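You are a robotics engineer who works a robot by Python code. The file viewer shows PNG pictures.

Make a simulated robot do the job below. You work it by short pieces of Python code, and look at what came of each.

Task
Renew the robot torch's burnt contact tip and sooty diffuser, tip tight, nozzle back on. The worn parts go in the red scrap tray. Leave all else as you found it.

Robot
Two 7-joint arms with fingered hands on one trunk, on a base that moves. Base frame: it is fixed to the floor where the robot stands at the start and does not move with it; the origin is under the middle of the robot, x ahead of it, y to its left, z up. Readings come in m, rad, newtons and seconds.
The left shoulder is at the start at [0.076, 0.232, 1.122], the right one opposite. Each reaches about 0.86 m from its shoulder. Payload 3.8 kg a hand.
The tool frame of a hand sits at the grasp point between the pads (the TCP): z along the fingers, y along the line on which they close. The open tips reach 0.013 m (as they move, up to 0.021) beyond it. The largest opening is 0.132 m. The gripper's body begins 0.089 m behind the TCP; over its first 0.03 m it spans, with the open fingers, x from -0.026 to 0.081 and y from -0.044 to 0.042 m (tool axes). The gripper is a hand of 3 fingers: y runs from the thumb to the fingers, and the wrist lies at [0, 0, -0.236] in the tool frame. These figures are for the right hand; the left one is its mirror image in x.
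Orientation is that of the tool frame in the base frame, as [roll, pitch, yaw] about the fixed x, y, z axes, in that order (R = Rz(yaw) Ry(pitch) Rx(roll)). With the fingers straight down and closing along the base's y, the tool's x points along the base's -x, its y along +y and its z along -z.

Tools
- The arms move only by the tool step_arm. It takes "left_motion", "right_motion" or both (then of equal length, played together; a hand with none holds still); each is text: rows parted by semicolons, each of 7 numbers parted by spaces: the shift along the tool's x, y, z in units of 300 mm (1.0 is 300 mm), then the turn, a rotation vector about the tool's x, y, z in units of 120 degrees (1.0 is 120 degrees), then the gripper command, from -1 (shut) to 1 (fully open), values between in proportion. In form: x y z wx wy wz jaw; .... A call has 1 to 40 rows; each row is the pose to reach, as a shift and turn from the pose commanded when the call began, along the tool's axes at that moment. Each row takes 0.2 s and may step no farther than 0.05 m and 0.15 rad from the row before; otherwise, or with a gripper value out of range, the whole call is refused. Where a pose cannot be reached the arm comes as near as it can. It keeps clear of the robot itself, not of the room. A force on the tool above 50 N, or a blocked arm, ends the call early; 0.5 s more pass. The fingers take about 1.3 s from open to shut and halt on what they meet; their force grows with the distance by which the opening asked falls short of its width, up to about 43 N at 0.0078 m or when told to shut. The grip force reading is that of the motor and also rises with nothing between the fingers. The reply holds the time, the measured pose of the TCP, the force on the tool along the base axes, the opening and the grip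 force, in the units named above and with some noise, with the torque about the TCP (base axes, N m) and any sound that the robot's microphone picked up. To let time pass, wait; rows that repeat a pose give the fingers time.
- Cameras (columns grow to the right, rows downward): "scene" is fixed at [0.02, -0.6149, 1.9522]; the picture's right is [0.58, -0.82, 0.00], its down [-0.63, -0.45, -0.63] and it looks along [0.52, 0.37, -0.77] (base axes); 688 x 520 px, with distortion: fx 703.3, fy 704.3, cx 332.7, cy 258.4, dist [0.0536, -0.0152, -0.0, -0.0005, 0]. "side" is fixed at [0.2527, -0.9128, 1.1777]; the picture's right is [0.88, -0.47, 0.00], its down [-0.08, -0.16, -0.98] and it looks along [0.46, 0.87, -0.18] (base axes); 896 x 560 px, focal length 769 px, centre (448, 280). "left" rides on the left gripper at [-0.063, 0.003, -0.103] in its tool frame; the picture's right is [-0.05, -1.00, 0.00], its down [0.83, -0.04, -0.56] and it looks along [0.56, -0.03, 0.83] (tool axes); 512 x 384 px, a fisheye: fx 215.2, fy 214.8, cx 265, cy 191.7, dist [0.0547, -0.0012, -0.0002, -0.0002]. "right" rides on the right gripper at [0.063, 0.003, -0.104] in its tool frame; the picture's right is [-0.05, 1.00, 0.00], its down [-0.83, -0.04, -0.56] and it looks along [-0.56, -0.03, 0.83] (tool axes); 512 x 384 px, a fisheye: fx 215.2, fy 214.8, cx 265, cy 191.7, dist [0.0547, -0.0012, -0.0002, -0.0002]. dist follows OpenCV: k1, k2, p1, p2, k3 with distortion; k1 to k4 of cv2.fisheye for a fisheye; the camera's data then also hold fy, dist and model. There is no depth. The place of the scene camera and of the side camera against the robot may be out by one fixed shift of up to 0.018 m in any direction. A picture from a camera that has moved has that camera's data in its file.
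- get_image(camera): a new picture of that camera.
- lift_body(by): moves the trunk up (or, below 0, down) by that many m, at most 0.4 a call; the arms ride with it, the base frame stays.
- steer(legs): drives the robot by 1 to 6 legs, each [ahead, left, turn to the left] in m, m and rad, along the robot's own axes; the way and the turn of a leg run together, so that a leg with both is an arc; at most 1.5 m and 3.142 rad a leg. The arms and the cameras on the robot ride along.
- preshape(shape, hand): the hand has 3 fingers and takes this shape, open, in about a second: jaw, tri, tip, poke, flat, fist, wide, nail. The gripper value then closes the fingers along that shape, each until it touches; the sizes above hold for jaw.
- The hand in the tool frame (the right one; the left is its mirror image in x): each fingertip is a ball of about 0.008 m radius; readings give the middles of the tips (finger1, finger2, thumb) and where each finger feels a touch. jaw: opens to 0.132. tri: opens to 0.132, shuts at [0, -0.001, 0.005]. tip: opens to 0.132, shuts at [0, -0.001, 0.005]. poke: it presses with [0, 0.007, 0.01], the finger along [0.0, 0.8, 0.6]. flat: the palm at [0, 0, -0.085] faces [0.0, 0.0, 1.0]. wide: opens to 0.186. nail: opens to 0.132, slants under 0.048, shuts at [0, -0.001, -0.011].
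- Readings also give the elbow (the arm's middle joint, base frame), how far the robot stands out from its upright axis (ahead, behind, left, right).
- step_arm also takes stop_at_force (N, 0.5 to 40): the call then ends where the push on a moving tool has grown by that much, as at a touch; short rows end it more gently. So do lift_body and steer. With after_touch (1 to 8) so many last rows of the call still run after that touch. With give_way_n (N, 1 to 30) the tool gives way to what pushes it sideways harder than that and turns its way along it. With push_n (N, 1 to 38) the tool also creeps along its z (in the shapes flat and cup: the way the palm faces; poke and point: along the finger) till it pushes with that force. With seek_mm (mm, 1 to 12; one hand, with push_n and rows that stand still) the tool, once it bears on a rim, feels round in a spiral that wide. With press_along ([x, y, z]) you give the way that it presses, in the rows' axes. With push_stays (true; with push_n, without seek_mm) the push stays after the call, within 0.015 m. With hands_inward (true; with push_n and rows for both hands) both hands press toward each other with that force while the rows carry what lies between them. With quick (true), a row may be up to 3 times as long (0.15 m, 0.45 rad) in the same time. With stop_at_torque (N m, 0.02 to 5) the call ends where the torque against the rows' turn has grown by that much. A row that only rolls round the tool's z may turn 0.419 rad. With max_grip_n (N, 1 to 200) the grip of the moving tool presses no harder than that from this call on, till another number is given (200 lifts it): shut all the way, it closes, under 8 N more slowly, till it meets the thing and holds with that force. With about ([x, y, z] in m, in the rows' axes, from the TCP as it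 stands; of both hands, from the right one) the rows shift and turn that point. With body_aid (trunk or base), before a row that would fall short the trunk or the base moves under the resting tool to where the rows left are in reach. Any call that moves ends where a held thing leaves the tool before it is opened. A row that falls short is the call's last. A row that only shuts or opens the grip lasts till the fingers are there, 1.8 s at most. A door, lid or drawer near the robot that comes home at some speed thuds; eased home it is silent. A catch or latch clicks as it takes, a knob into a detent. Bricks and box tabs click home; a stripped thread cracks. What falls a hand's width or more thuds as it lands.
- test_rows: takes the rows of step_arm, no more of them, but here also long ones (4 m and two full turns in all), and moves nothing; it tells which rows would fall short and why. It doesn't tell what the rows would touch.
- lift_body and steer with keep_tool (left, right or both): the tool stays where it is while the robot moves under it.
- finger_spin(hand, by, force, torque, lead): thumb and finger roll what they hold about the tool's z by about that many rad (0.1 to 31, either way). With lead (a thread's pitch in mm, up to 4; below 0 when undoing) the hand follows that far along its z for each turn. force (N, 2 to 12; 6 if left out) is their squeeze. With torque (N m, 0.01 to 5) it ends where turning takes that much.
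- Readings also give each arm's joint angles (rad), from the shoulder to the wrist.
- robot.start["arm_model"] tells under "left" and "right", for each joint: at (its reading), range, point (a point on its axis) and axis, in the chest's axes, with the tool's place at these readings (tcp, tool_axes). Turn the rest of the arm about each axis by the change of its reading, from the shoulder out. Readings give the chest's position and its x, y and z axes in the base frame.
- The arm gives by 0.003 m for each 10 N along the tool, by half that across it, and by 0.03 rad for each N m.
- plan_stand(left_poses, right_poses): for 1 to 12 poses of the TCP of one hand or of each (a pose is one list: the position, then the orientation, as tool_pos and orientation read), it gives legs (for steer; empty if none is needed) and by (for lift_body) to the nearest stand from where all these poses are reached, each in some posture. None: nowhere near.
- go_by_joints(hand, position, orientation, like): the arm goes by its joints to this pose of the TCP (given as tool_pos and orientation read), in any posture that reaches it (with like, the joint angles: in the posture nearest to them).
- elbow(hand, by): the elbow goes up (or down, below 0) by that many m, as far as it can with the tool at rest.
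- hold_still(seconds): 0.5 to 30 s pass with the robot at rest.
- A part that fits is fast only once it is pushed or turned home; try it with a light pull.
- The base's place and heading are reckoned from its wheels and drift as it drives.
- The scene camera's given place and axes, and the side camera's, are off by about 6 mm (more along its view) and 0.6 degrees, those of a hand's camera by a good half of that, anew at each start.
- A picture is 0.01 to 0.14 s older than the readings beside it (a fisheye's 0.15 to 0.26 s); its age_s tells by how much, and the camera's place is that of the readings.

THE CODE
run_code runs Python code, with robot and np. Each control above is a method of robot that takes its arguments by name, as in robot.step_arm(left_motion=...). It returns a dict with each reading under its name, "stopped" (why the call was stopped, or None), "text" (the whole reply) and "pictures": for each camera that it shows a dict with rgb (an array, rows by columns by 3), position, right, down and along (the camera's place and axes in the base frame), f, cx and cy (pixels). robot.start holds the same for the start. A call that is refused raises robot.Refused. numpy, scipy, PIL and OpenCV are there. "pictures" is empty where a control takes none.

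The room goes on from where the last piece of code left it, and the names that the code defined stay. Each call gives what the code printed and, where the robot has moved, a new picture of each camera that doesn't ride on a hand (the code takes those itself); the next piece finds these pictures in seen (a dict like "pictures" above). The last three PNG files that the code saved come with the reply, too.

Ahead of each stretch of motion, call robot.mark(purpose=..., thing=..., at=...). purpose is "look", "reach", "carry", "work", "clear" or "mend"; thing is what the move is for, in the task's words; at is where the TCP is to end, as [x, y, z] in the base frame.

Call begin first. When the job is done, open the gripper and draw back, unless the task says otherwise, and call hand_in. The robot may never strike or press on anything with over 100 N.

Request:
begin()

```text
The code runs in /workdir/runs/start0.
time_s: 0.0
left_tool_pos: [0.4378, -0.0388, 1.1055]
left_orientation: [3.14, 0.0, -3.14]
left_force: [-0.2, -0.2, 0.2]
left_torque: [0.01, 0.0, 0.0]
left_grip_width: 0.1319
left_finger_force: 0.0
left_shape: jaw
left_fingertips: [[-0.0116, 0.074, 0.0048], [0.0124, 0.0733, 0.005], [0.0002, -0.0746, 0.0041]]
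left_joint angles: [2.611, 0.681, -1.571, 1.457, -0.913, 1.593, -0.276]
left_elbow: [0.3322, 0.2405, 1.3193]
right_tool_pos: [0.2993, -0.322, 1.1904]
right_orientation: [-3.141, 0.001, -3.139]
right_force: [0.3, 0.5, -0.9]
right_torque: [0.02, -0.02, -0.02]
right_grip_width: 0.132
right_finger_force: 0.0
right_shape: jaw
right_fingertips: [[0.0117, 0.0743, 0.0045], [-0.0114, 0.0744, 0.0053], [-0.0008, -0.075, 0.0038]]
right_joint angles: [0.757, 2.285, 0.349, 1.878, -0.658, 1.904, 2.272]
right_elbow: [0.0811, -0.4831, 1.3034]
trunk travel left (down, up): [-0.4, 0.082]
robot x, y, heading: [0.003, 0.0025, -0.001]
stands out: [0.525, 0.28, 0.309, 0.564]
chest position: [0.0336, 0.0005, 1.1004]
chest axes: [[0.9148, 0.0, -0.4039], [0.0, 1.0, 0.0], [0.4039, 0.0, 0.9148]]
at 0 s; pictures: scene, side
```

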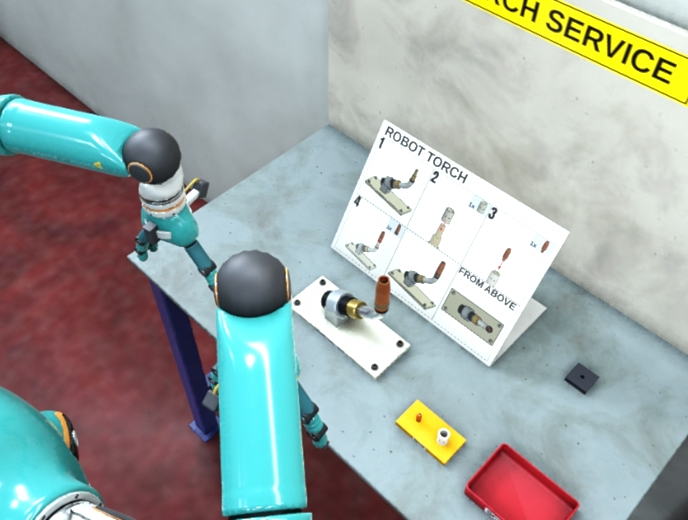

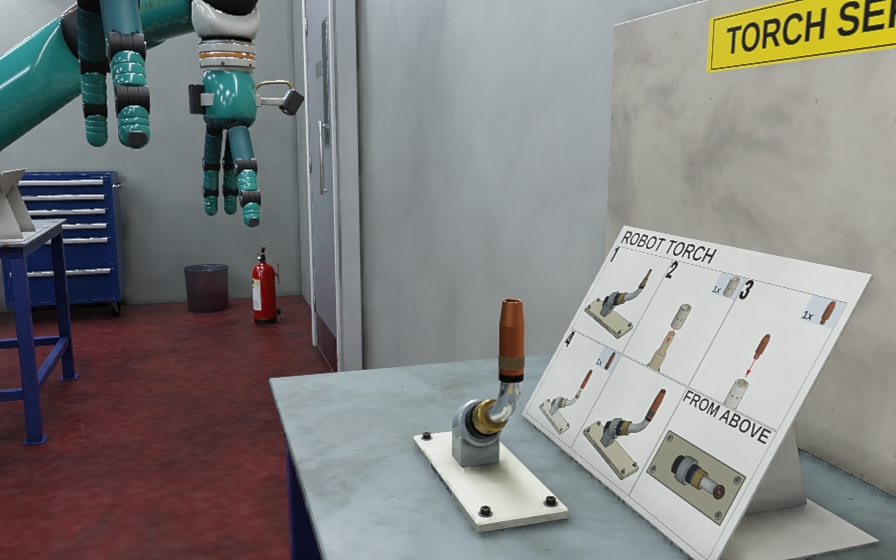

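```python
from PIL import Image
import cv2
print(robot.start.keys())
for k,v in robot.start.items():
    if k not in ('pictures','text'): print(k, v)
P={}
for c in ['scene','side','left','right']:
    r=robot.get_image(camera=c)
    p=r['pictures'][c]; P[c]=p
    print(c,{k:v for k,v in p.items() if k!='rgb'})
    Image.fromarray(p['rgb']).save(f'{c}0.png')
def crop(p,box,s,name):
    im=Image.fromarray(p['rgb']).crop(box); im=im.resize((im.width*s,im.height*s),Image.LANCZOS); im.save(name)
crop(P['side'],(400,210,896,560),3,'a.png')
crop(P['scene'],(280,100,620,520),3,'b.png')
```

```text
dict_keys(['stopped', 'text', 'time_s', 'left_tool_pos', 'left_orientation', 'left_force', 'left_torque', 'left_grip_width', 'left_finger_force', 'left_shape', 'left_fingertips', 'left_joint angles', 'left_elbow', 'right_tool_pos', 'right_orientation', 'right_force', 'right_torque', 'right_grip_width', 'right_finger_force', 'right_shape', 'right_fingertips', 'right_joint angles', 'right_elbow', 'trunk travel left (down, up)', 'robot x, y, heading', 'stands out', 'chest position', 'chest axes', 'pictures', 'arm_model'])
stopped None
time_s 0.0
left_tool_pos [0.4378, -0.0388, 1.1055]
left_orientation [3.14, 0.0, -3.14]
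left_force [-0.2, -0.2, 0.2]
left_torque [0.01, 0.0, 0.0]
left_grip_width 0.1319
left_finger_force 0.0
left_shape jaw
left_fingertips [[-0.0116, 0.074, 0.0048], [0.0124, 0.0733, 0.005], [0.0002, -0.0746, 0.0041]]
left_joint angles [2.611, 0.681, -1.571, 1.457, -0.913, 1.593, -0.276]
left_elbow [0.3322, 0.2405, 1.3193]
right_tool_pos [0.2993, -0.322, 1.1904]
right_orientation [-3.141, 0.001, -3.139]
right_force [0.3, 0.5, -0.9]
right_torque [0.02, -0.02, -0.02]
right_grip_width 0.132
right_finger_force 0.0
right_shape jaw
right_fingertips [[0.0117, 0.0743, 0.0045], [-0.0114, 0.0744, 0.0053], [-0.0008, -0.075, 0.0038]]
right_joint angles [0.757, 2.285, 0.349, 1.878, -0.658, 1.904, 2.272]
right_elbow [0.0811, -0.4831, 1.3034]
trunk travel left (down, up) [-0.4, 0.082]
robot x, y, heading [0.003, 0.0025, -0.001]
stands out [0.525, 0.28, 0.309, 0.564]
chest position [0.0336, 0.0005, 1.1004]
chest axes [[0.9148, 0.0, -0.4039], [0.0, 1.0, 0.0], [0.4039, 0.0, 0.9148]]
arm_model {'left': {'at': [2.61066, 0.68138, -1.57115, 1.45665, -0.91316, 1.59279, -0.27611], 'range': [[-1.15192, 2.96706], [-0.40143, 2.56563], [-2.56563, 2.56563], [0.03491, 2.51327], [-2.86234, 2.86234], [-2.00713, 2.00713], [-3.00197, 3.00197]], 'point': [[0.02, 0.1739, 0.0], [0.0303, 0.2317, 0.0363], [0.0758, 0.2432, 0.1209], [0.1874, 0.241, 0.3192], [0.2236, 0.1563, 0.3574], [0.2724, -0.0383, 0.384], [0.2946, -0.0383, 0.3337]], 'axis': [[0.0, -0.9553, -0.2955], [-0.8623, -0.1496, 0.4837], [-0.47, -0.1191, -0.8746], [0.8623, 0.15, -0.4837], [-0.2412, 0.9615, -0.1317], [0.8796, 0.2739, 0.3891], [-0.4047, 0.0008, 0.9144]], 'slides': [False, False, False, False, False, False, False], 'tcp': [0.368, -0.0385, 0.1679], 'tool_axes': [[-0.9144, -0.0013, -0.4047], [-0.0009, 1.0, -0.0013], [0.4047, -0.0008, -0.9144]]},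 'right': {'at': [0.75817, 2.28446, 0.34994, 1.8771, -0.65781, 1.90415, 2.27224], 'range': [[-1.15192, 2.96706], [-0.40143, 2.56563], [-2.56563, 2.56563], [0.03491, 2.51327], [-2.86234, 2.86234], [-2.00713, 2.00713], [-3.00197, 3.00197]], 'point': [[0.02, -0.1739, 0.0], [0.034, -0.2413, 0.0053], [0.0073, -0.3175, 0.0585], [-0.0413, -0.484, 0.206], [0.0054, -0.4447, 0.2849], [0.1122, -0.3213, 0.4046], [0.1344, -0.3213, 0.3543]], 'axis': [[0.0, -0.9553, 0.2955], [-0.7261, -0.2032, -0.6569], [-0.2764, -0.7885, 0.5494], [-0.8404, 0.4756, 0.2599], [0.5279, 0.6095, 0.5915], [-0.5898, 0.7642, -0.261], [0.4047, 0.0, -0.9145]], 'slides': [False, False, False, False, False, False, False], 'tcp': [0.2078, -0.3213, 0.1884], 'tool_axes': [[-0.9145, 0.0004, -0.4047], [0.0004, 1.0, 0.0001], [0.4047, 0.0, -0.9145]]}}
scene {'position': array([ 0.02  , -0.6149,  1.9522]), 'right': array([ 0.5772, -0.8166,  0.    ]), 'down': array([-0.632 , -0.4467, -0.6333]), 'along': array([ 0.5171,  0.3655, -0.7739]), 'f': 703.3, 'cx': 332.7, 'cy': 258.4, 'fy': 704.3, 'dist': array([ 0.0536, -0.0152, -0.    , -0.0005,  0.    ]), 'model': 'radial', 'age_s': 0.097}
side {'position': array([ 0.2527, -0.9128,  1.1777]), 'right': array([ 0.8835, -0.4684,  0.    ]), 'down': array([-0.0826, -0.1557, -0.9843]), 'along': array([ 0.4611,  0.8697, -0.1762]), 'f': 769.3, 'cx': 448.0, 'cy': 280.0, 'age_s': 0.095}
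left {'position': array([ 0.5011, -0.0333,  1.2091]), 'right': array([ 5.330e-02, -9.986e-01,  2.000e-04]), 'down': array([-0.8311, -0.0443,  0.5544]), 'along': array([-0.5536, -0.0298, -0.8322]), 'f': 215.2, 'cx': 265.0, 'cy': 191.7, 'fy': 214.8, 'dist': array([ 0.0547, -0.0012, -0.0002, -0.0002]), 'model': 'fisheye', 'age_s': 0.229}
right {'position': array([ 0.2358, -0.3186,  1.2931]), 'right': array([ 0.0517,  0.9986, -0.    ]), 'down': array([ 0.8303, -0.043 ,  0.5555]), 'along': array([ 0.5548, -0.0287, -0.8315]), 'f': 215.2, 'cx': 265.0, 'cy': 191.7, 'fy': 214.8, 'dist': array([ 0.0547, -0.0012, -0.0002, -0.0002]), 'model': 'fisheye', 'age_s': 0.243}
at 0 s; pictures: right0.png, a.png, b.png
```

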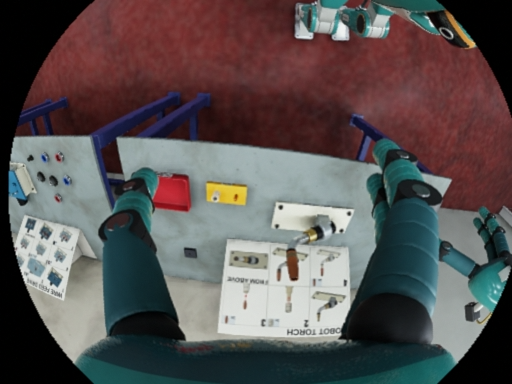

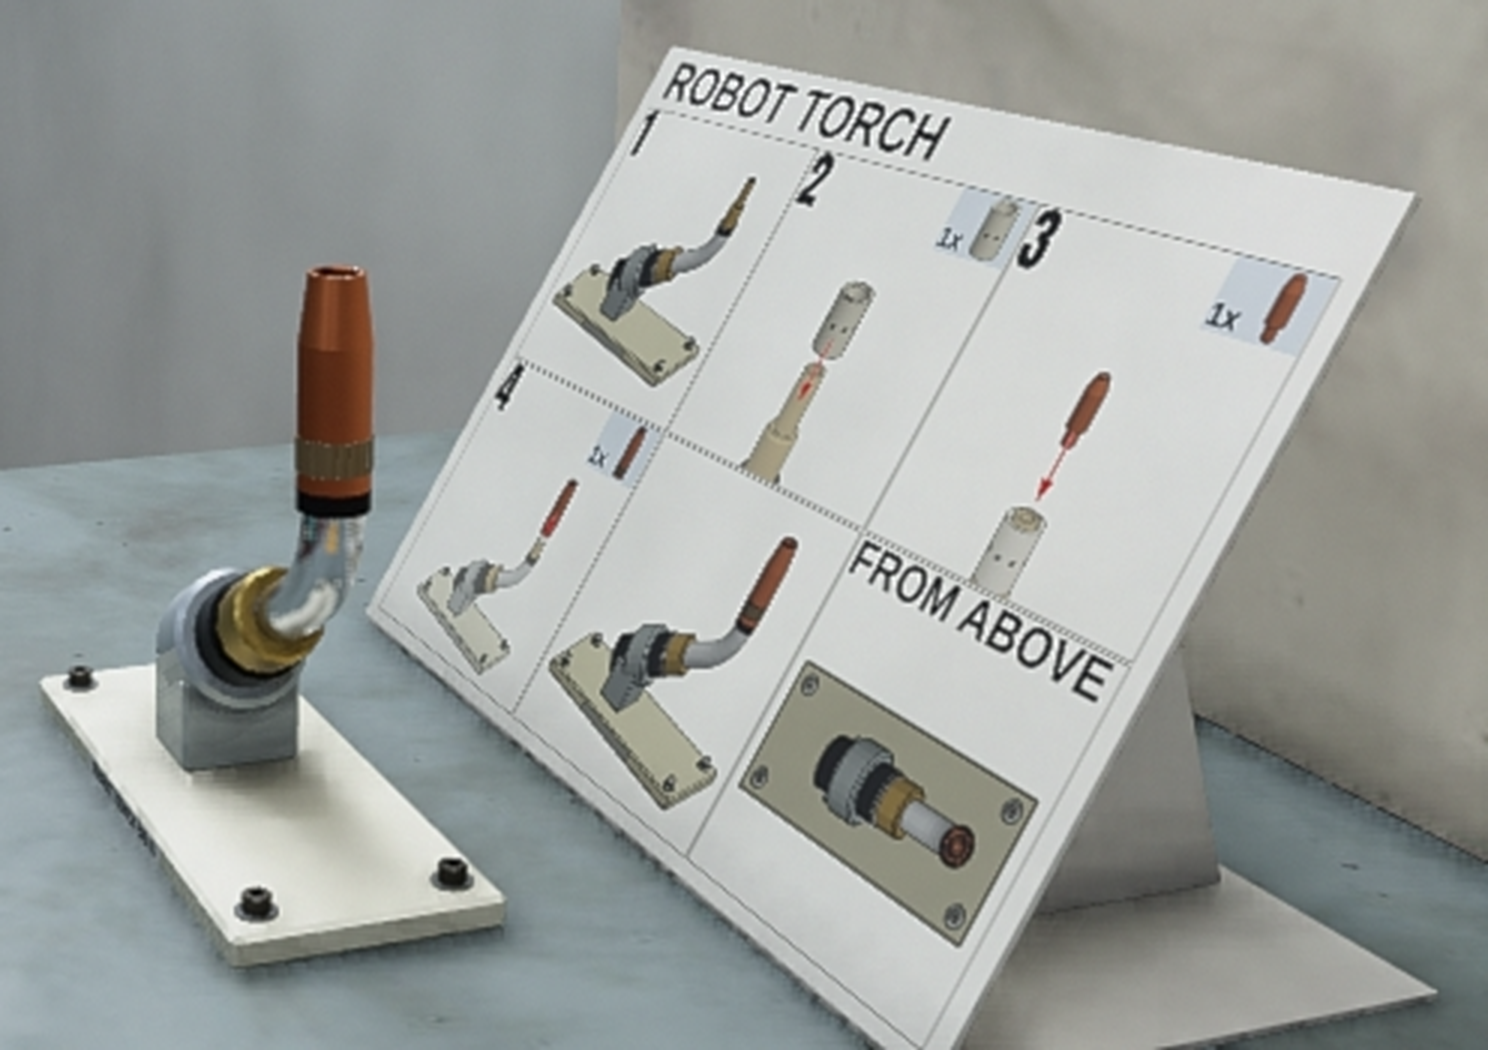

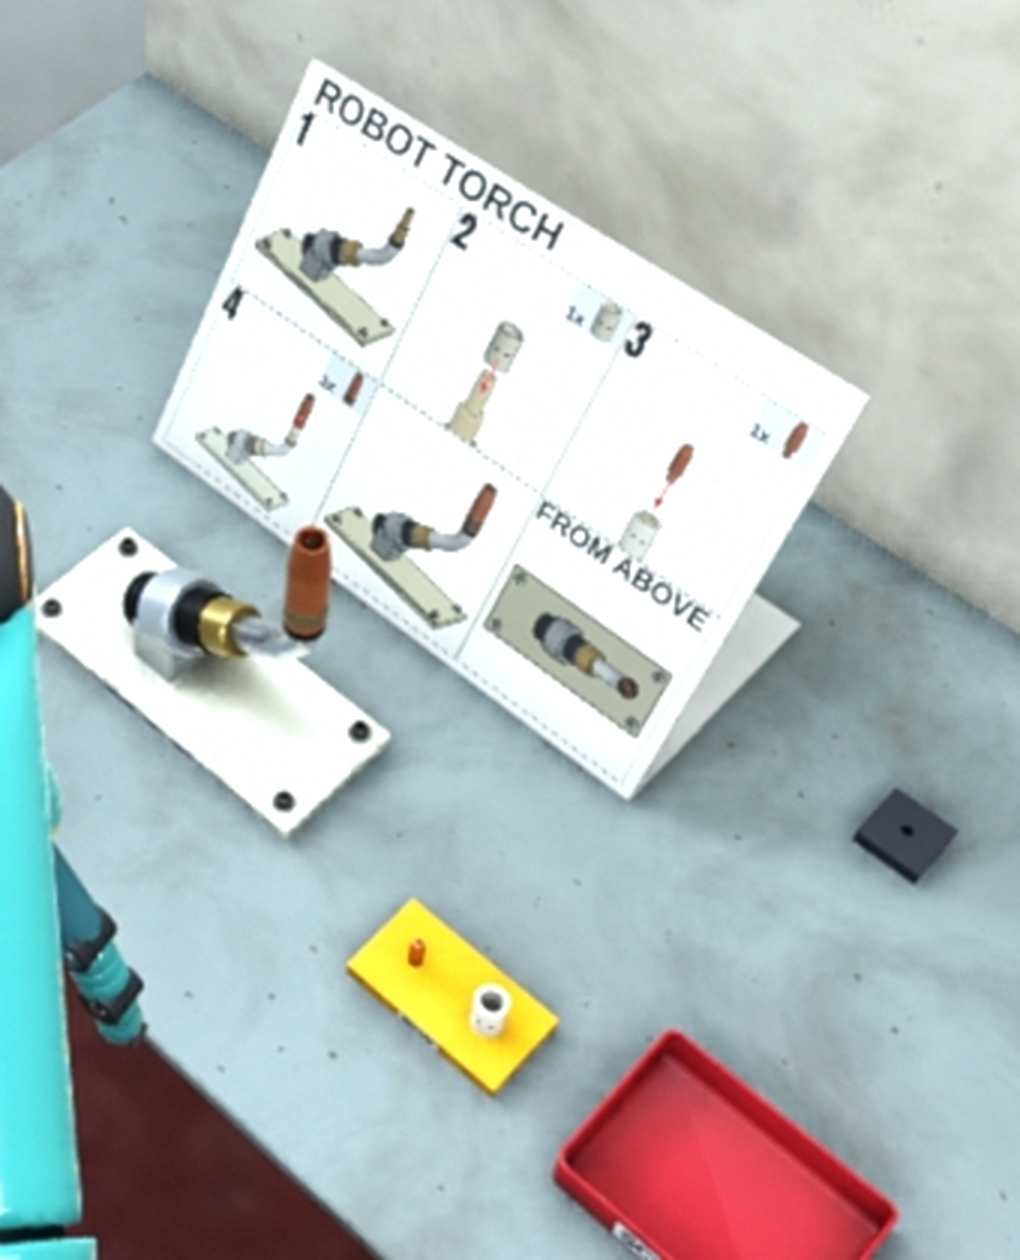

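View /workdir/runs/start0/left0.png

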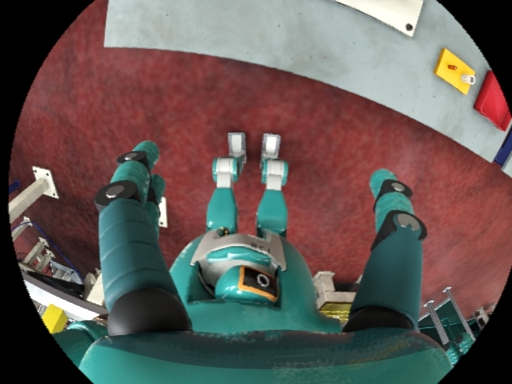

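```python
def avg(c,n=8):
    ims=[];
    for i in range(n):
        p=robot.get_image(camera=c)['pictures'][c]; ims.append(p['rgb'].astype(float))
    p=dict(p); p['rgb']=np.clip(np.mean(ims,0),0,255).astype(np.uint8); return p
for c in ['scene','side','left','right']: P[c]=avg(c,6)
def crop(p,box,s,name,grid=None):
    im=Image.fromarray(p['rgb']).crop(box); im=im.resize((im.width*s,im.height*s),Image.BICUBIC)
    if grid:
        from PIL import ImageDraw
        d=ImageDraw.Draw(im)
        for x in range((box[0]//grid+1)*grid,box[2],grid):
            X=(x-box[0]+0.5)*s; d.line([X,0,X,8],fill=(0,255,0)); d.text((X+2,8),str(x),fill=(0,160,0))
        for y in range((box[1]//grid+1)*grid,box[3],grid):
            Y=(y-box[1]+0.5)*s; d.line([0,Y,8,Y],fill=(0,255,0)); d.text((10,Y-5),str(y),fill=(0,160,0))
    if name: im.save(name)
    return im
crop(P['scene'],(385,350,615,520),6,'a.png',10)
crop(P['right'],(140,160,370,310),6,'b.png',10)
crop(P['side'],(470,280,560,420),8,'c.png',10)
```

```text
at 0 s; pictures: a.png, b.png, c.png
```

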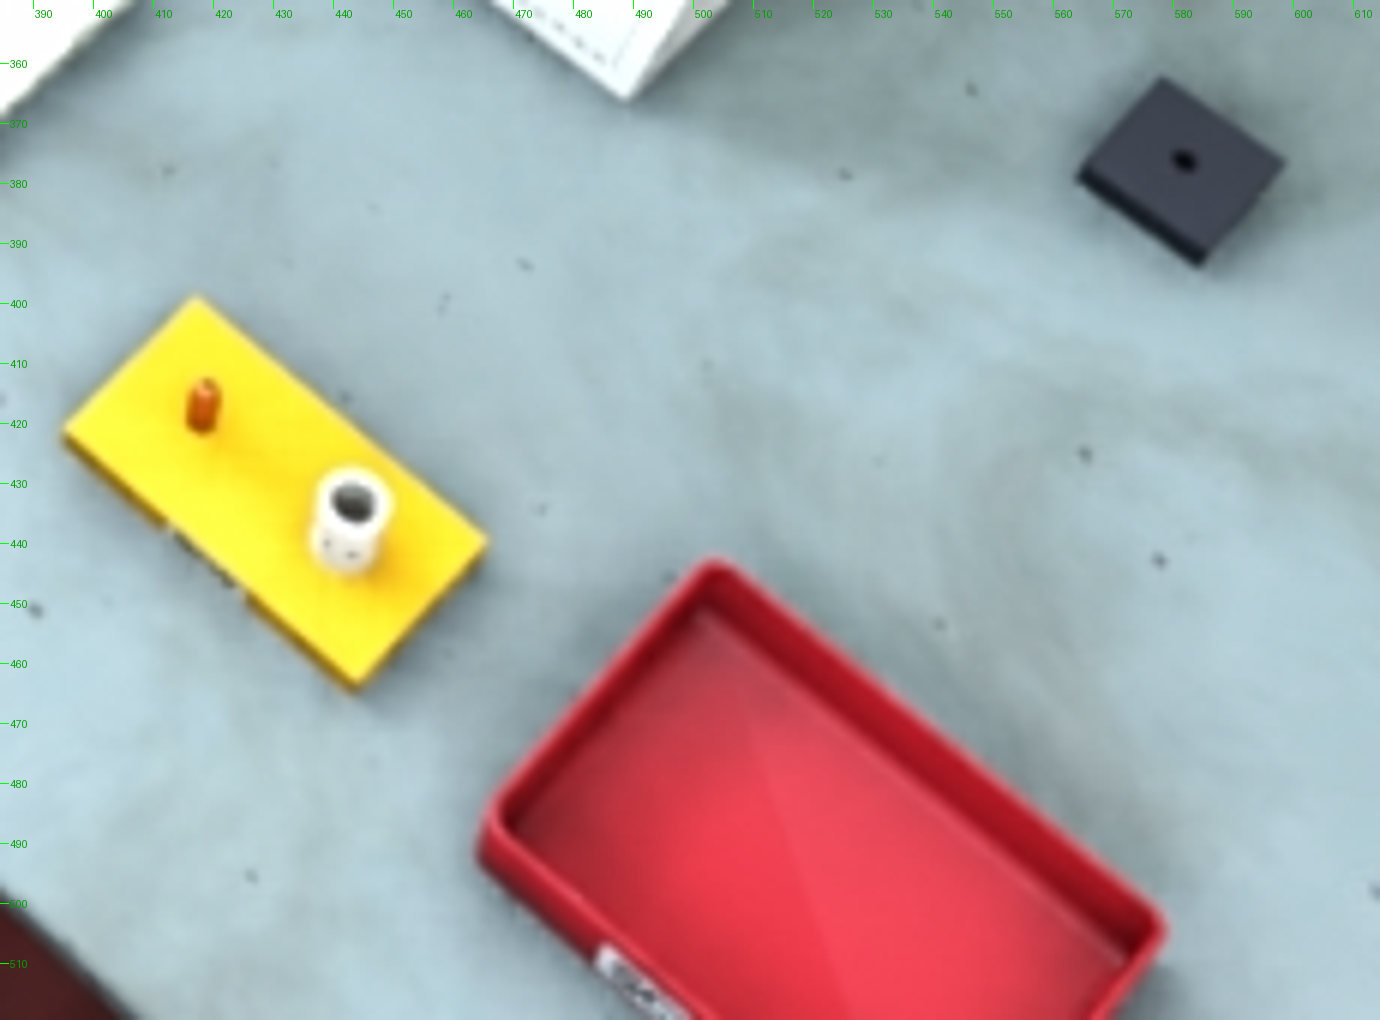

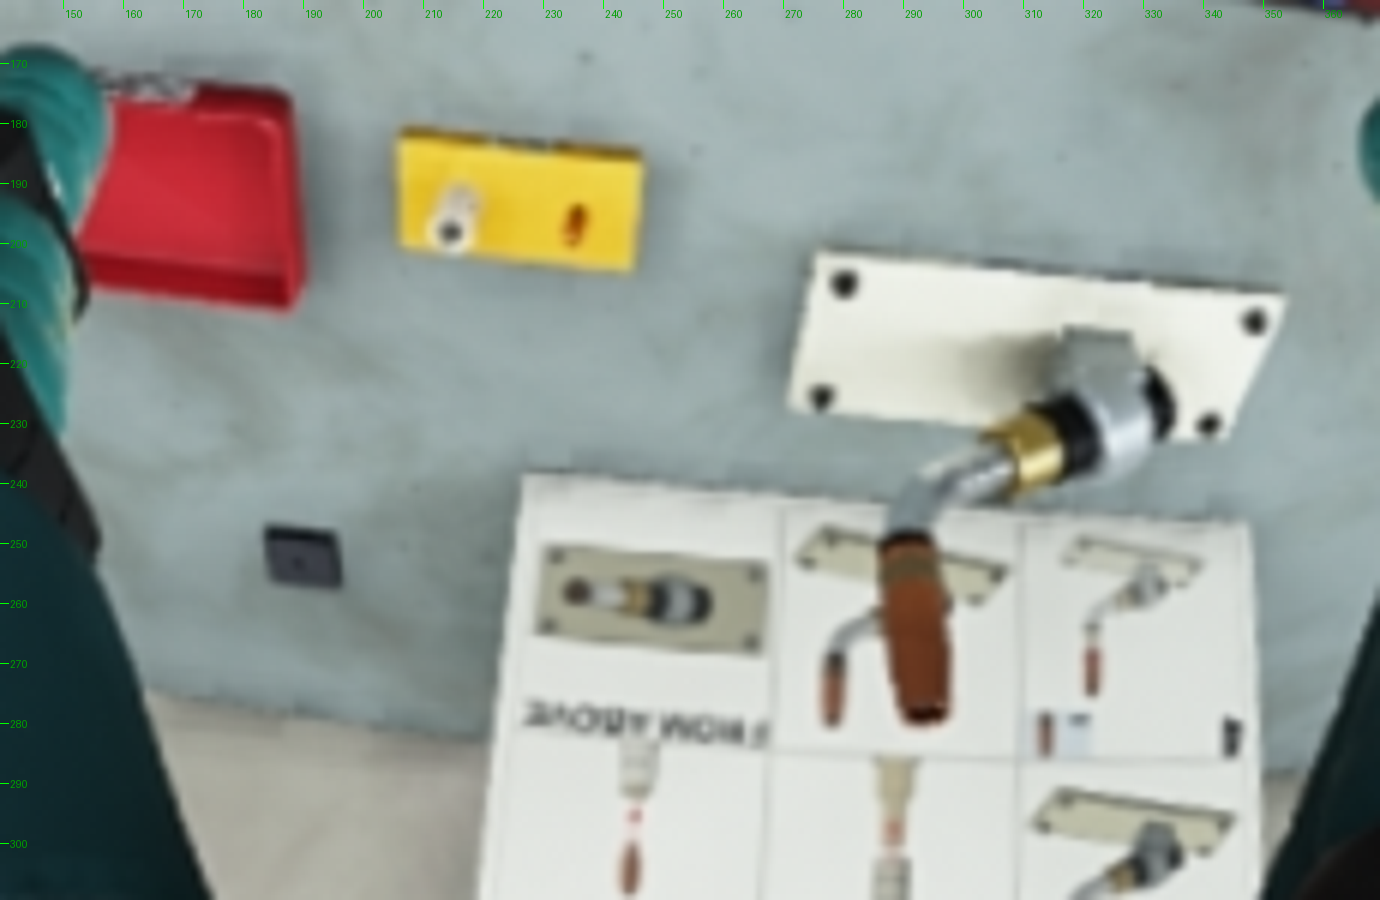

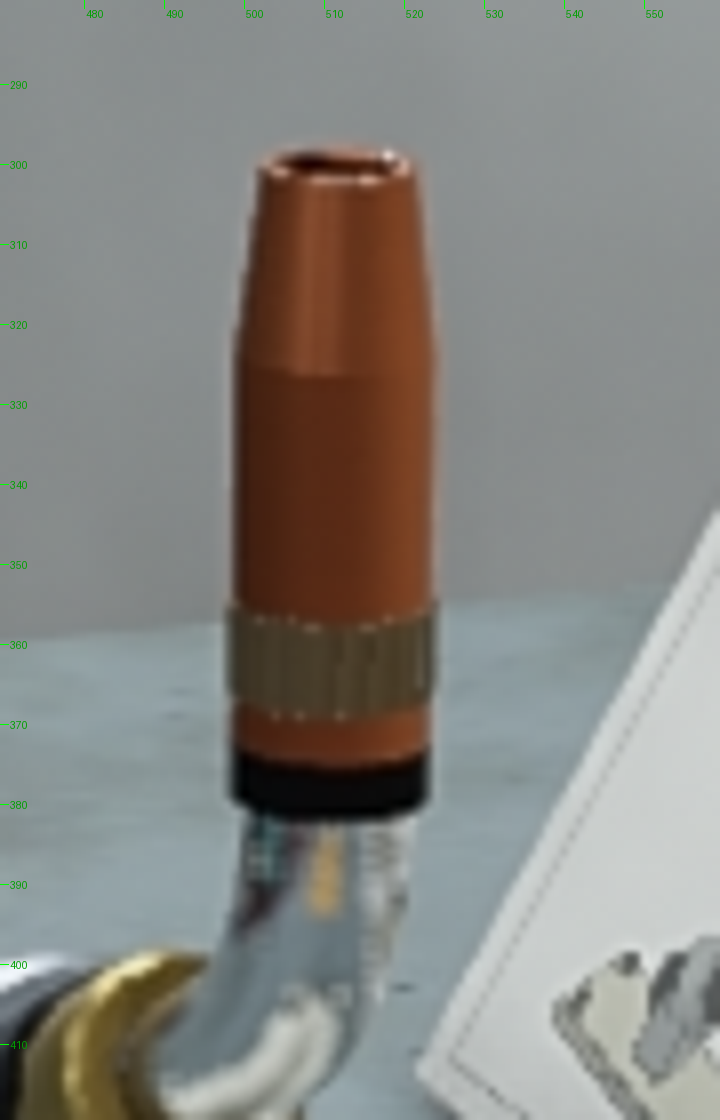

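```python
from scipy.spatial.transform import Rotation as Rot
from scipy.optimize import least_squares
def camR(p): 
    M=np.array([p['right'],p['down'],p['along']],float)
    U,_,Vt=np.linalg.svd(M); return U@Vt
def proj(p,X):
    X=np.atleast_2d(np.array(X,float)); c=(X-p['position'])@camR(p).T
    fx=p['f']; fy=p.get('fy',fx); m=p.get('model')
    if m=='fisheye':
        r=np.hypot(c[:,0],c[:,1]); th=np.arctan2(r,c[:,2]); k=p['dist']
        td=th*(1+k[0]*th**2+k[1]*th**4+k[2]*th**6+k[3]*th**8)
        x=c[:,0]/np.maximum(r,1e-12)*td; y=c[:,1]/np.maximum(r,1e-12)*td
    else:
        x=c[:,0]/c[:,2]; y=c[:,1]/c[:,2]
        if m=='radial':
            k1,k2,p1,p2,k3=p['dist']; r2=x*x+y*y; g=1+k1*r2+k2*r2**2+k3*r2**3
            x,y=x*g+2*p1*x*y+p2*(r2+2*x*x), y*g+p1*(r2+2*y*y)+2*p2*x*y
    return np.stack([fx*x+p['cx'],fy*y+p['cy']],1)
def ray(p,uv):
    fx=p['f']; fy=p.get('fy',fx); m=p.get('model')
    x=(uv[0]-p['cx'])/fx; y=(uv[1]-p['cy'])/fy
    if m=='fisheye':
        td=np.hypot(x,y); th=td; k=p['dist']
        for i in range(20): th=td/(1+k[0]*th**2+k[1]*th**4+k[2]*th**6+k[3]*th**8)
        d=np.array([x/td*np.sin(th),y/td*np.sin(th),np.cos(th)])
    elif m=='radial':
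        K=np.array([[fx,0,p['cx']],[0,fy,p['cy']],[0,0,1]])
        q=cv2.undistortPoints(np.array([[uv]],float),K,np.array(p['dist'],float))[0,0]; d=np.array([q[0],q[1],1])
    else: d=np.array([x,y,1])
    d=camR(p).T@d; return d/np.linalg.norm(d)
def onz(p,uv,z):
    d=ray(p,uv); return p['position']+d*(z-p['position'][2])/d[2]
def tri(obs):
    A=np.zeros((3,3));b=np.zeros(3)
    for p,uv in obs:
        d=ray(p,uv); M=np.eye(3)-np.outer(d,d); A+=M; b+=M@p['position']
    X=np.linalg.solve(A,b); return X,[np.round(proj(p,X)[0]-uv,1) for p,uv in obs]
crop(P['scene'],(280,260,420,385),8,'a.png',10)
crop(P['side'],(405,390,585,540),7,'b.png',10)
crop(P['left'],(380,0,512,140),8,'c.png',10)
```

```text
at 0 s; pictures: a.png, b.png, c.png
```

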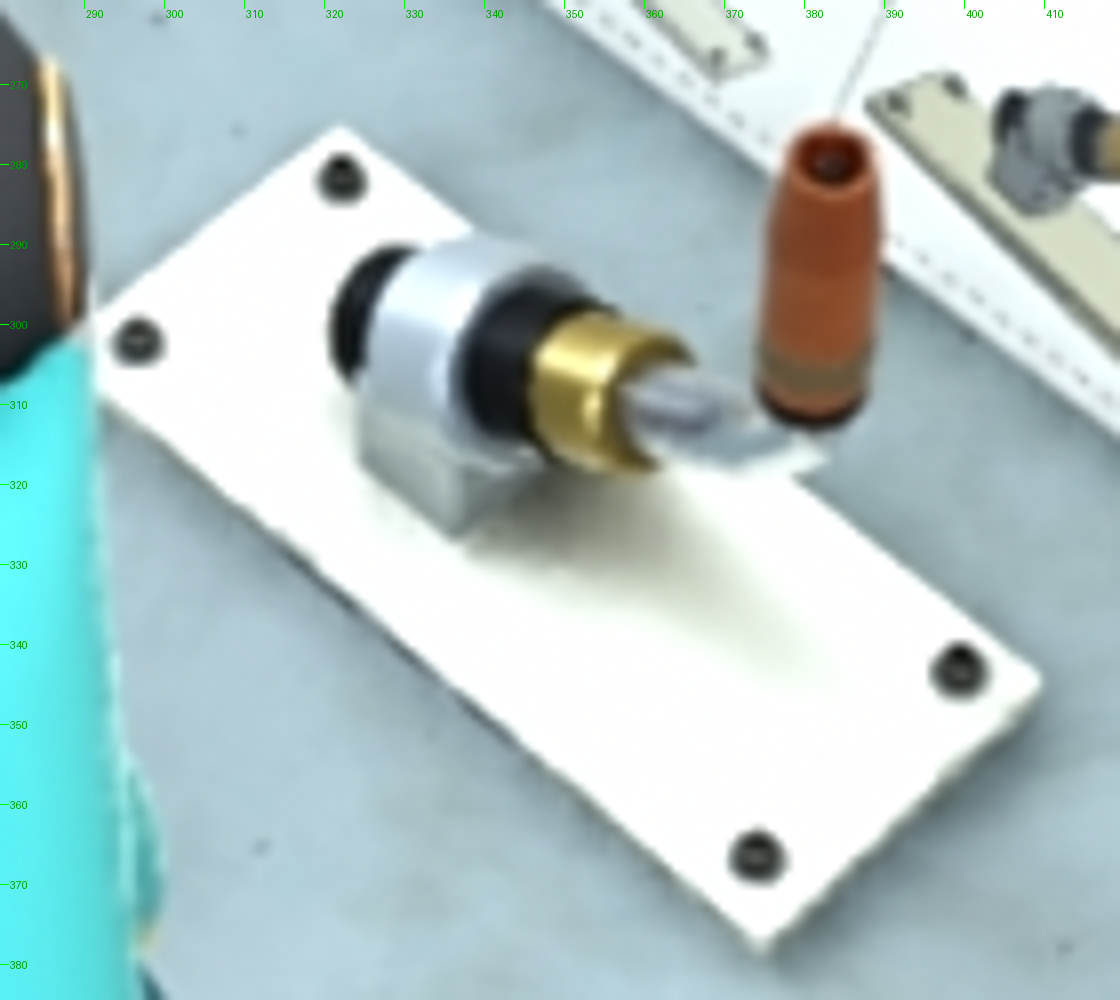

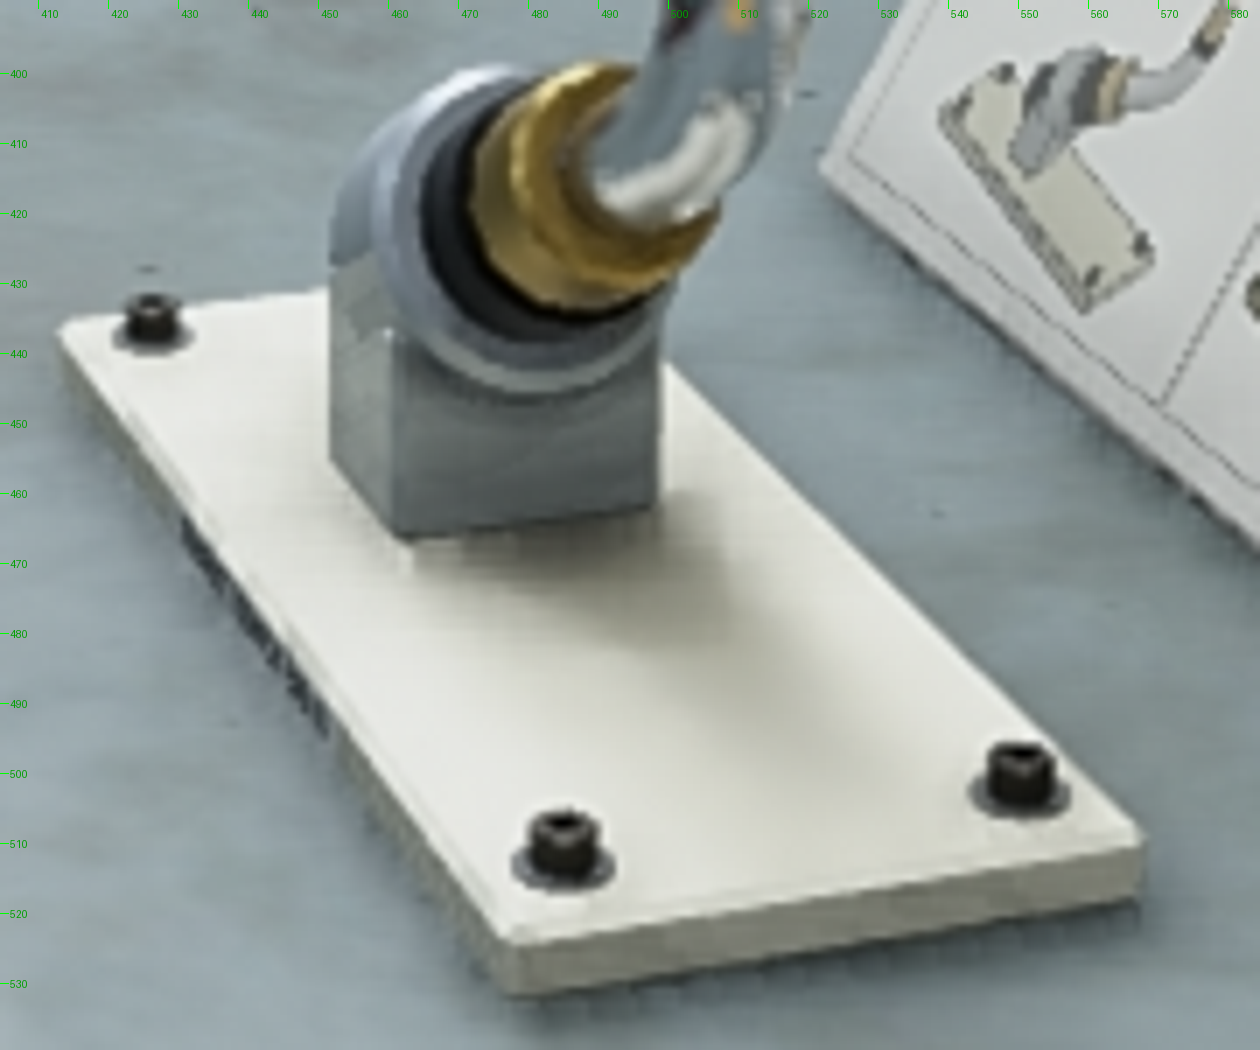

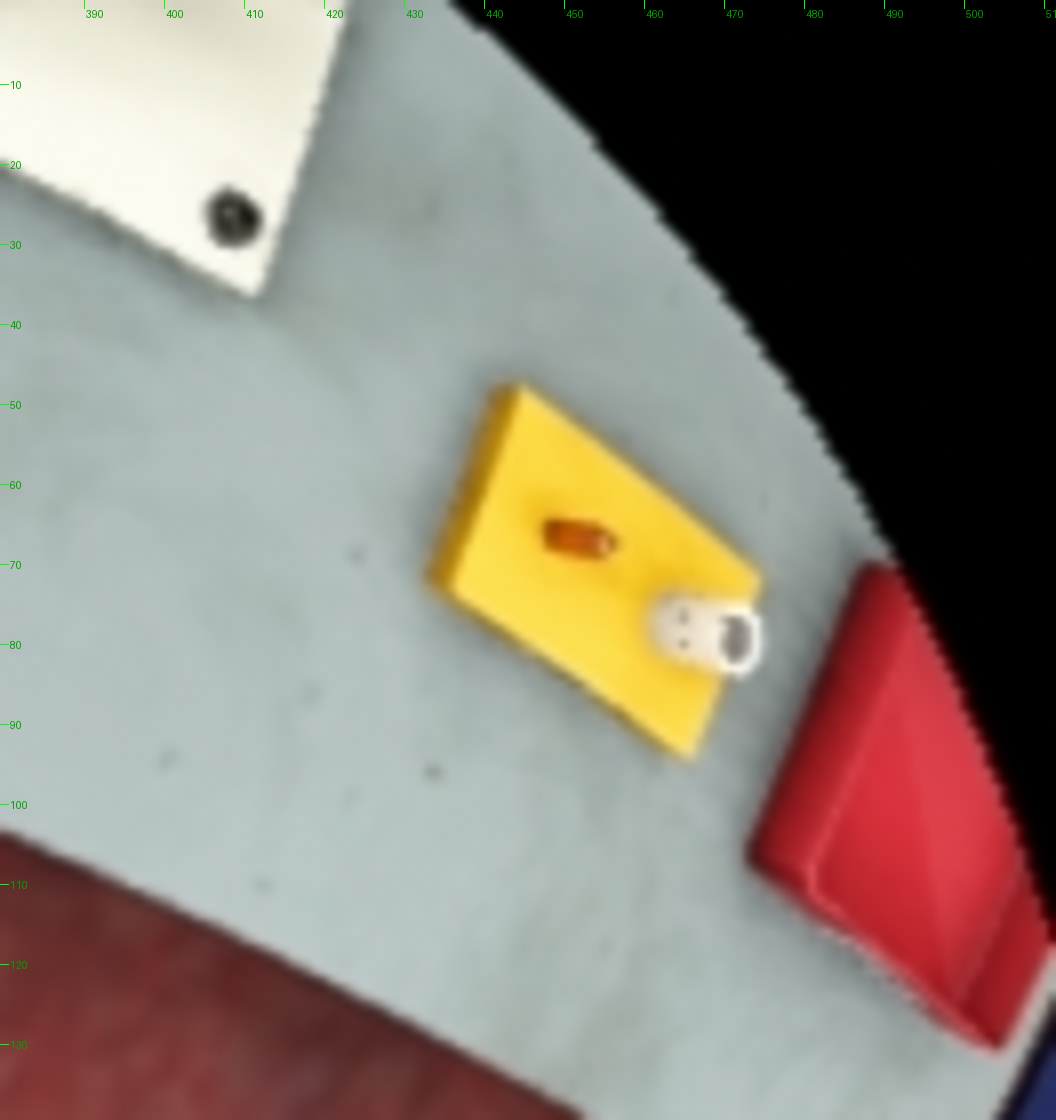

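```python
O={
'bFL':{'scene':(322.1,281.75),'right':(340.8,230.3)},
'bNL':{'scene':(296.75,302.1),'side':(426.4,435.5),'right':(348.3,213)},
'bFR':{'scene':(399.4,343.25),'side':(550.2,500.2),'right':(276.5,225.7)},
'bNR':{'scene':(374.1,366.6),'side':(484.9,510.2),'right':(280.3,206.8),'left':(408.75,26.6)},
'noz':{'scene':(383.5,279.25),'side':(511.5,300.25),'right':(294,278.2)},
'pNR':{'scene':(374.9,378),'side':(477.6,524.2),'right':(275.5,201.3),'left':(411.9,36.6)},
'pFR':{'scene':(409.9,344.9),'side':(567.8,509.2),'right':(270.8,227.5)},
'pNL':{'side':(412.4,436.6),'right':(354,208.7)},
'yNL':{'scene':(394.8,421.2),'right':(247,186.2),'left':(435.75,73.25)},
'yFL':{'scene':(417.2,398.5),'right':(245.2,204.7),'left':(444.9,47.4)},
'yFR':{'scene':(466.2,439.5),'right':(206,200.7),'left':(475.1,71.75)},
'yNR':{'scene':(444,463.2),'right':(205.8,182.5),'left':(466,94.75)},
'dif':{'scene':(443.3,433.2),'right':(214.7,198.2),'left':(471.4,79.1)},
'tip':{'scene':(418.8,414.2),'right':(235,199.2),'left':(455.4,67.4)},
'hole':{'scene':(581.8,376.2),'right':(189,253.3)},
'cBR':{'scene':(488.7,366.2),'right':(226.7,238)},
'cBL':{'scene':(330.3,246.3),'side':(521.6,413.3),'right':(347.7,246.7)},
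'cTL':{'scene':(384,119),'side':(623.5,225)},
'cTR':{'scene':(569.7,231.7),'side':(872.5,274)},
}
def adj(p,d):
    q=dict(p); R=Rot.from_rotvec(d[3:]).as_matrix()
    q['position']=p['position']+d[:3]
    for k in ('right','down','along'): q[k]=R@p[k]
    return q
cams=['scene','side','right','left']; names=list(O)
X0=np.array([tri([(P[c],uv) for c,uv in O[n].items()])[0] for n in names])
def res(v):
    D=v[:24].reshape(4,6); X=v[24:].reshape(-1,3); r=[]
    Q={c:adj(P[c],D[i]) for i,c in enumerate(cams)}
    for j,n in enumerate(names):
        for c,uv in O[n].items(): r+=list((proj(Q[c],X[j])[0]-uv)/0.5)
    for i,c in enumerate(cams):
        s=(0.011,0.008) if i<2 else (0.0025,0.005)
        r+=list(D[i,:3]/s[0])+list(D[i,3:]/s[1])
    g=lambda n:X[names.index(n)]
    for grp in (['bFL','bNL','bFR','bNR'],['pNR','pFR','pNL'],['yNL','yFL','yFR','yNR'],['cBR','cBL'],['cTL','cTR']):
        z=np.array([g(n)[2] for n in grp]); r+=list((z-z.mean())/0.0005)
    return np.array(r)
s=least_squares(res,np.r_[np.zeros(24),X0.ravel()],loss='soft_l1')
D=s.x[:24].reshape(4,6); X=dict(zip(names,s.x[24:].reshape(-1,3)))
np.set_printoptions(precision=4,suppress=True,linewidth=150)
print(D, s.cost)
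Q={c:adj(P[c],D[i]) for i,c in enumerate(cams)}
for j,n in enumerate(names): print(n,X[n],X0[j],{c:np.round(proj(Q[c],X[n])[0]-uv,1) for c,uv in O[n].items()})
```

```text
[[-0.0114 -0.0009  0.0095  0.0016 -0.0007 -0.0128]
 [-0.011  -0.0014  0.0026 -0.0011  0.0032 -0.0015]
 [ 0.0025  0.0005 -0.001   0.0017 -0.0015  0.0013]
 [-0.001  -0.0004  0.0004 -0.0026  0.0018  0.0032]] 7.836069792709833
bFL [ 0.7218 -0.0975  0.8122] [ 0.7167 -0.0982  0.8151] {'scene': array([0., 0.]), 'right': array([0., 0.])}
bNL [ 0.6508 -0.0852  0.8123] [ 0.6542 -0.084   0.8096] {'scene': array([0.1, 0.1]), 'side': array([-0. ,  0.1]), 'right': array([0.2, 0.2])}
bFR [ 0.6849 -0.3054  0.8122] [ 0.6884 -0.3045  0.811 ] {'scene': array([ 0.1, -0.2]), 'side': array([-0.1, -0. ]), 'right': array([-0.1, -0.1])}
bNR [ 0.6137 -0.2926  0.8123] [ 0.6164 -0.2924  0.8111] {'scene': array([ 0. , -0.2]), 'side': array([-0. ,  0.1]), 'right': array([0.1, 0.1]), 'left': array([0. , 0.1])}
noz [ 0.6545 -0.2741  1.0217] [ 0.659  -0.2731  1.0195] {'scene': array([-0.2,  0.1]), 'side': array([ 0.1, -0.1]), 'right': array([-0., -0.])}
pNR [ 0.5974 -0.3059  0.8073] [ 0.6    -0.3056  0.8062] {'scene': array([ 0.4, -0.4]), 'side': array([-0.1,  0.1]), 'right': array([0. , 0.2]), 'left': array([-0.2,  0.3])}
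pFR [ 0.6952 -0.3224  0.8073] [ 0.6986 -0.3219  0.8069] {'scene': array([-0.2,  0.1]), 'side': array([ 0.2, -0.1]), 'right': array([ 0. , -0.3])}
pNL [ 0.6392 -0.0681  0.8072] [ 0.645  -0.0671  0.8043] {'side': array([-0.1, -0.1]), 'right': array([-0.1,  0.1])}
yNL [ 0.5422 -0.3814  0.8093] [ 0.5428 -0.3803  0.8081] {'scene': array([-0.1, -0.2]), 'right': array([-0.3,  0.3]), 'left': array([-0.1,  0.3])}
yFL [ 0.6029 -0.392   0.8094] [ 0.6027 -0.3905  0.8097] {'scene': array([-0.1,  0.1]), 'right': array([-0.1,  0. ]), 'left': array([ 0. , -0.1])}
yFR [ 0.5828 -0.5019  0.8095] [ 0.5824 -0.4998  0.8111] {'scene': array([-0. ,  0.1]), 'right': array([ 0.1, -0.2]), 'left': array([ 0.2, -0.3])}
yNR [ 0.5232 -0.4906  0.8094] [ 0.5233 -0.4889  0.8103] {'scene': array([-0.1,  0. ]), 'right': array([-0.1, -0.1]), 'left': array([ 0.1, -0.2])}
dif [ 0.5586 -0.4668  0.8342] [ 0.5586 -0.4652  0.8347] {'scene': array([0. , 0.1]), 'right': array([ 0.1, -0.1]), 'left': array([ 0.1, -0.1])}
tip [ 0.5677 -0.4137  0.8298] [ 0.5678 -0.4124  0.8299] {'scene': array([0., 0.]), 'right': array([ 0.1, -0. ]), 'left': array([ 0., -0.])}
hole [ 0.8148 -0.619   0.8109] [ 0.804  -0.6129  0.8224] {'scene': array([0. , 0.2]), 'right': array([0.2, 0.4])}
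cBR [ 0.7421 -0.4678  0.8025] [ 0.7323 -0.465   0.8148] {'scene': array([0.1, 0. ]), 'right': array([ 0.2, -0.1])}
cBL [ 0.8168 -0.052   0.8024] [ 0.8198 -0.0501  0.8005] {'scene': array([-0.1, -0. ]), 'side': array([ 0. , -0.1]), 'right': array([-0.2, -0.1])}
cTL [ 0.9653 -0.079   1.0625] [ 0.9676 -0.0754  1.0608] {'scene': array([-0.2,  0.1]), 'side': array([0.1, 0.1])}
cTR [ 0.8926 -0.4955  1.0623] [ 0.8993 -0.4894  1.0599] {'scene': array([ 0.2, -0. ]), 'side': array([-0.1, -0.1])}
at 0 s; pictures: none, as the robot has not moved
```

```python
def rectify(p,o,ex,ey,W,H):
    u,v=np.meshgrid(np.linspace(0,1,W),np.linspace(0,1,H))
    pts=o+u.reshape(-1,1)*ex+v.reshape(-1,1)*ey
    uv=proj(p,pts).astype(np.float32).reshape(H,W,2)
    return cv2.remap(p['rgb'],uv[...,0],uv[...,1],cv2.INTER_CUBIC)
im=rectify(Q['side'],X['cTL'],X['cTR']-X['cTL'],X['cBL']-X['cTL'],1700,1200); Image.fromarray(im).save('a.png')
for n,uv,z in [('corner',(127,257),0.8),('edge',(385,497.5),0.8),('edge',(407,519),0.8),('back',(329,124),0.8)]:
    print(n,onz(Q['scene'],uv,z))
print('tray FL',tri([(Q['scene'],(503.5,443)),(Q['right'],(188.5,210.5))]))
print('tray NL',tri([(Q['scene'],(465.5,485.5)),(Q['right'],(187.5,177))]))
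for uv in [(503.5,443),(465.5,485.5),(577.5,504.5)]: print(onz(Q['scene'],uv,0.83))
for uv in [(511.5,300.25),(511.3,325),(511,356),(511,367),(510.8,373),(510.5,380)]:
    d=ray(Q['side'],uv); t=((X['noz']-Q['side']['position'])[:2]@d[:2])/(d[:2]@d[:2]); print(uv,Q['side']['position']+t*d)
dn=[np.pi,0,np.pi]
print(robot.plan_stand(left_poses=[[0.6545,-0.274,0.98]+dn,[0.6545,-0.274,1.09]+dn],right_poses=[[0.6545,-0.274,1.0]+dn,[0.6545,-0.274,1.07]+dn,[0.5586,-0.4668,0.82]+dn,[0.54,-0.63,0.84]+dn]))
```

```text
corner [0.5487 0.2889 0.8   ]
edge [ 0.4196 -0.4375  0.8   ]
edge [ 0.4102 -0.4854  0.8   ]
back [1.15   0.1819 0.8   ]
tray FL (array([ 0.6073, -0.5585,  0.8222]), [array([-0. ,  0.1]), array([0., 0.])])
tray NL (array([ 0.5075, -0.5391,  0.8076]), [array([-0.5,  1.7]), array([0.3, 1. ])])
[ 0.6033 -0.5588  0.83  ]
[ 0.5008 -0.54    0.83  ]
[ 0.5757 -0.7009  0.83  ]
(511.5, 300.25) [ 0.6544 -0.274   1.0216]
(511.3, 325) [ 0.6545 -0.2741  0.996 ]
(511, 356) [ 0.6546 -0.2741  0.9635]
(511, 367) [ 0.6547 -0.2742  0.9519]
(510.8, 373) [ 0.6546 -0.2741  0.9455]
(510.5, 380) [ 0.6544 -0.274   0.938 ]
{'stopped': None, 'text': 'legs: [[0.375, -0.075, 0.0], [0.0, 0.0, -0.262]]\nby: 0.0', 'legs': [[0.375, -0.075, 0.0], [0.0, 0.0, -0.262]], 'by': 0.0, 'pictures': {}}
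at 0 s; pictures: scene, side, a.png
```

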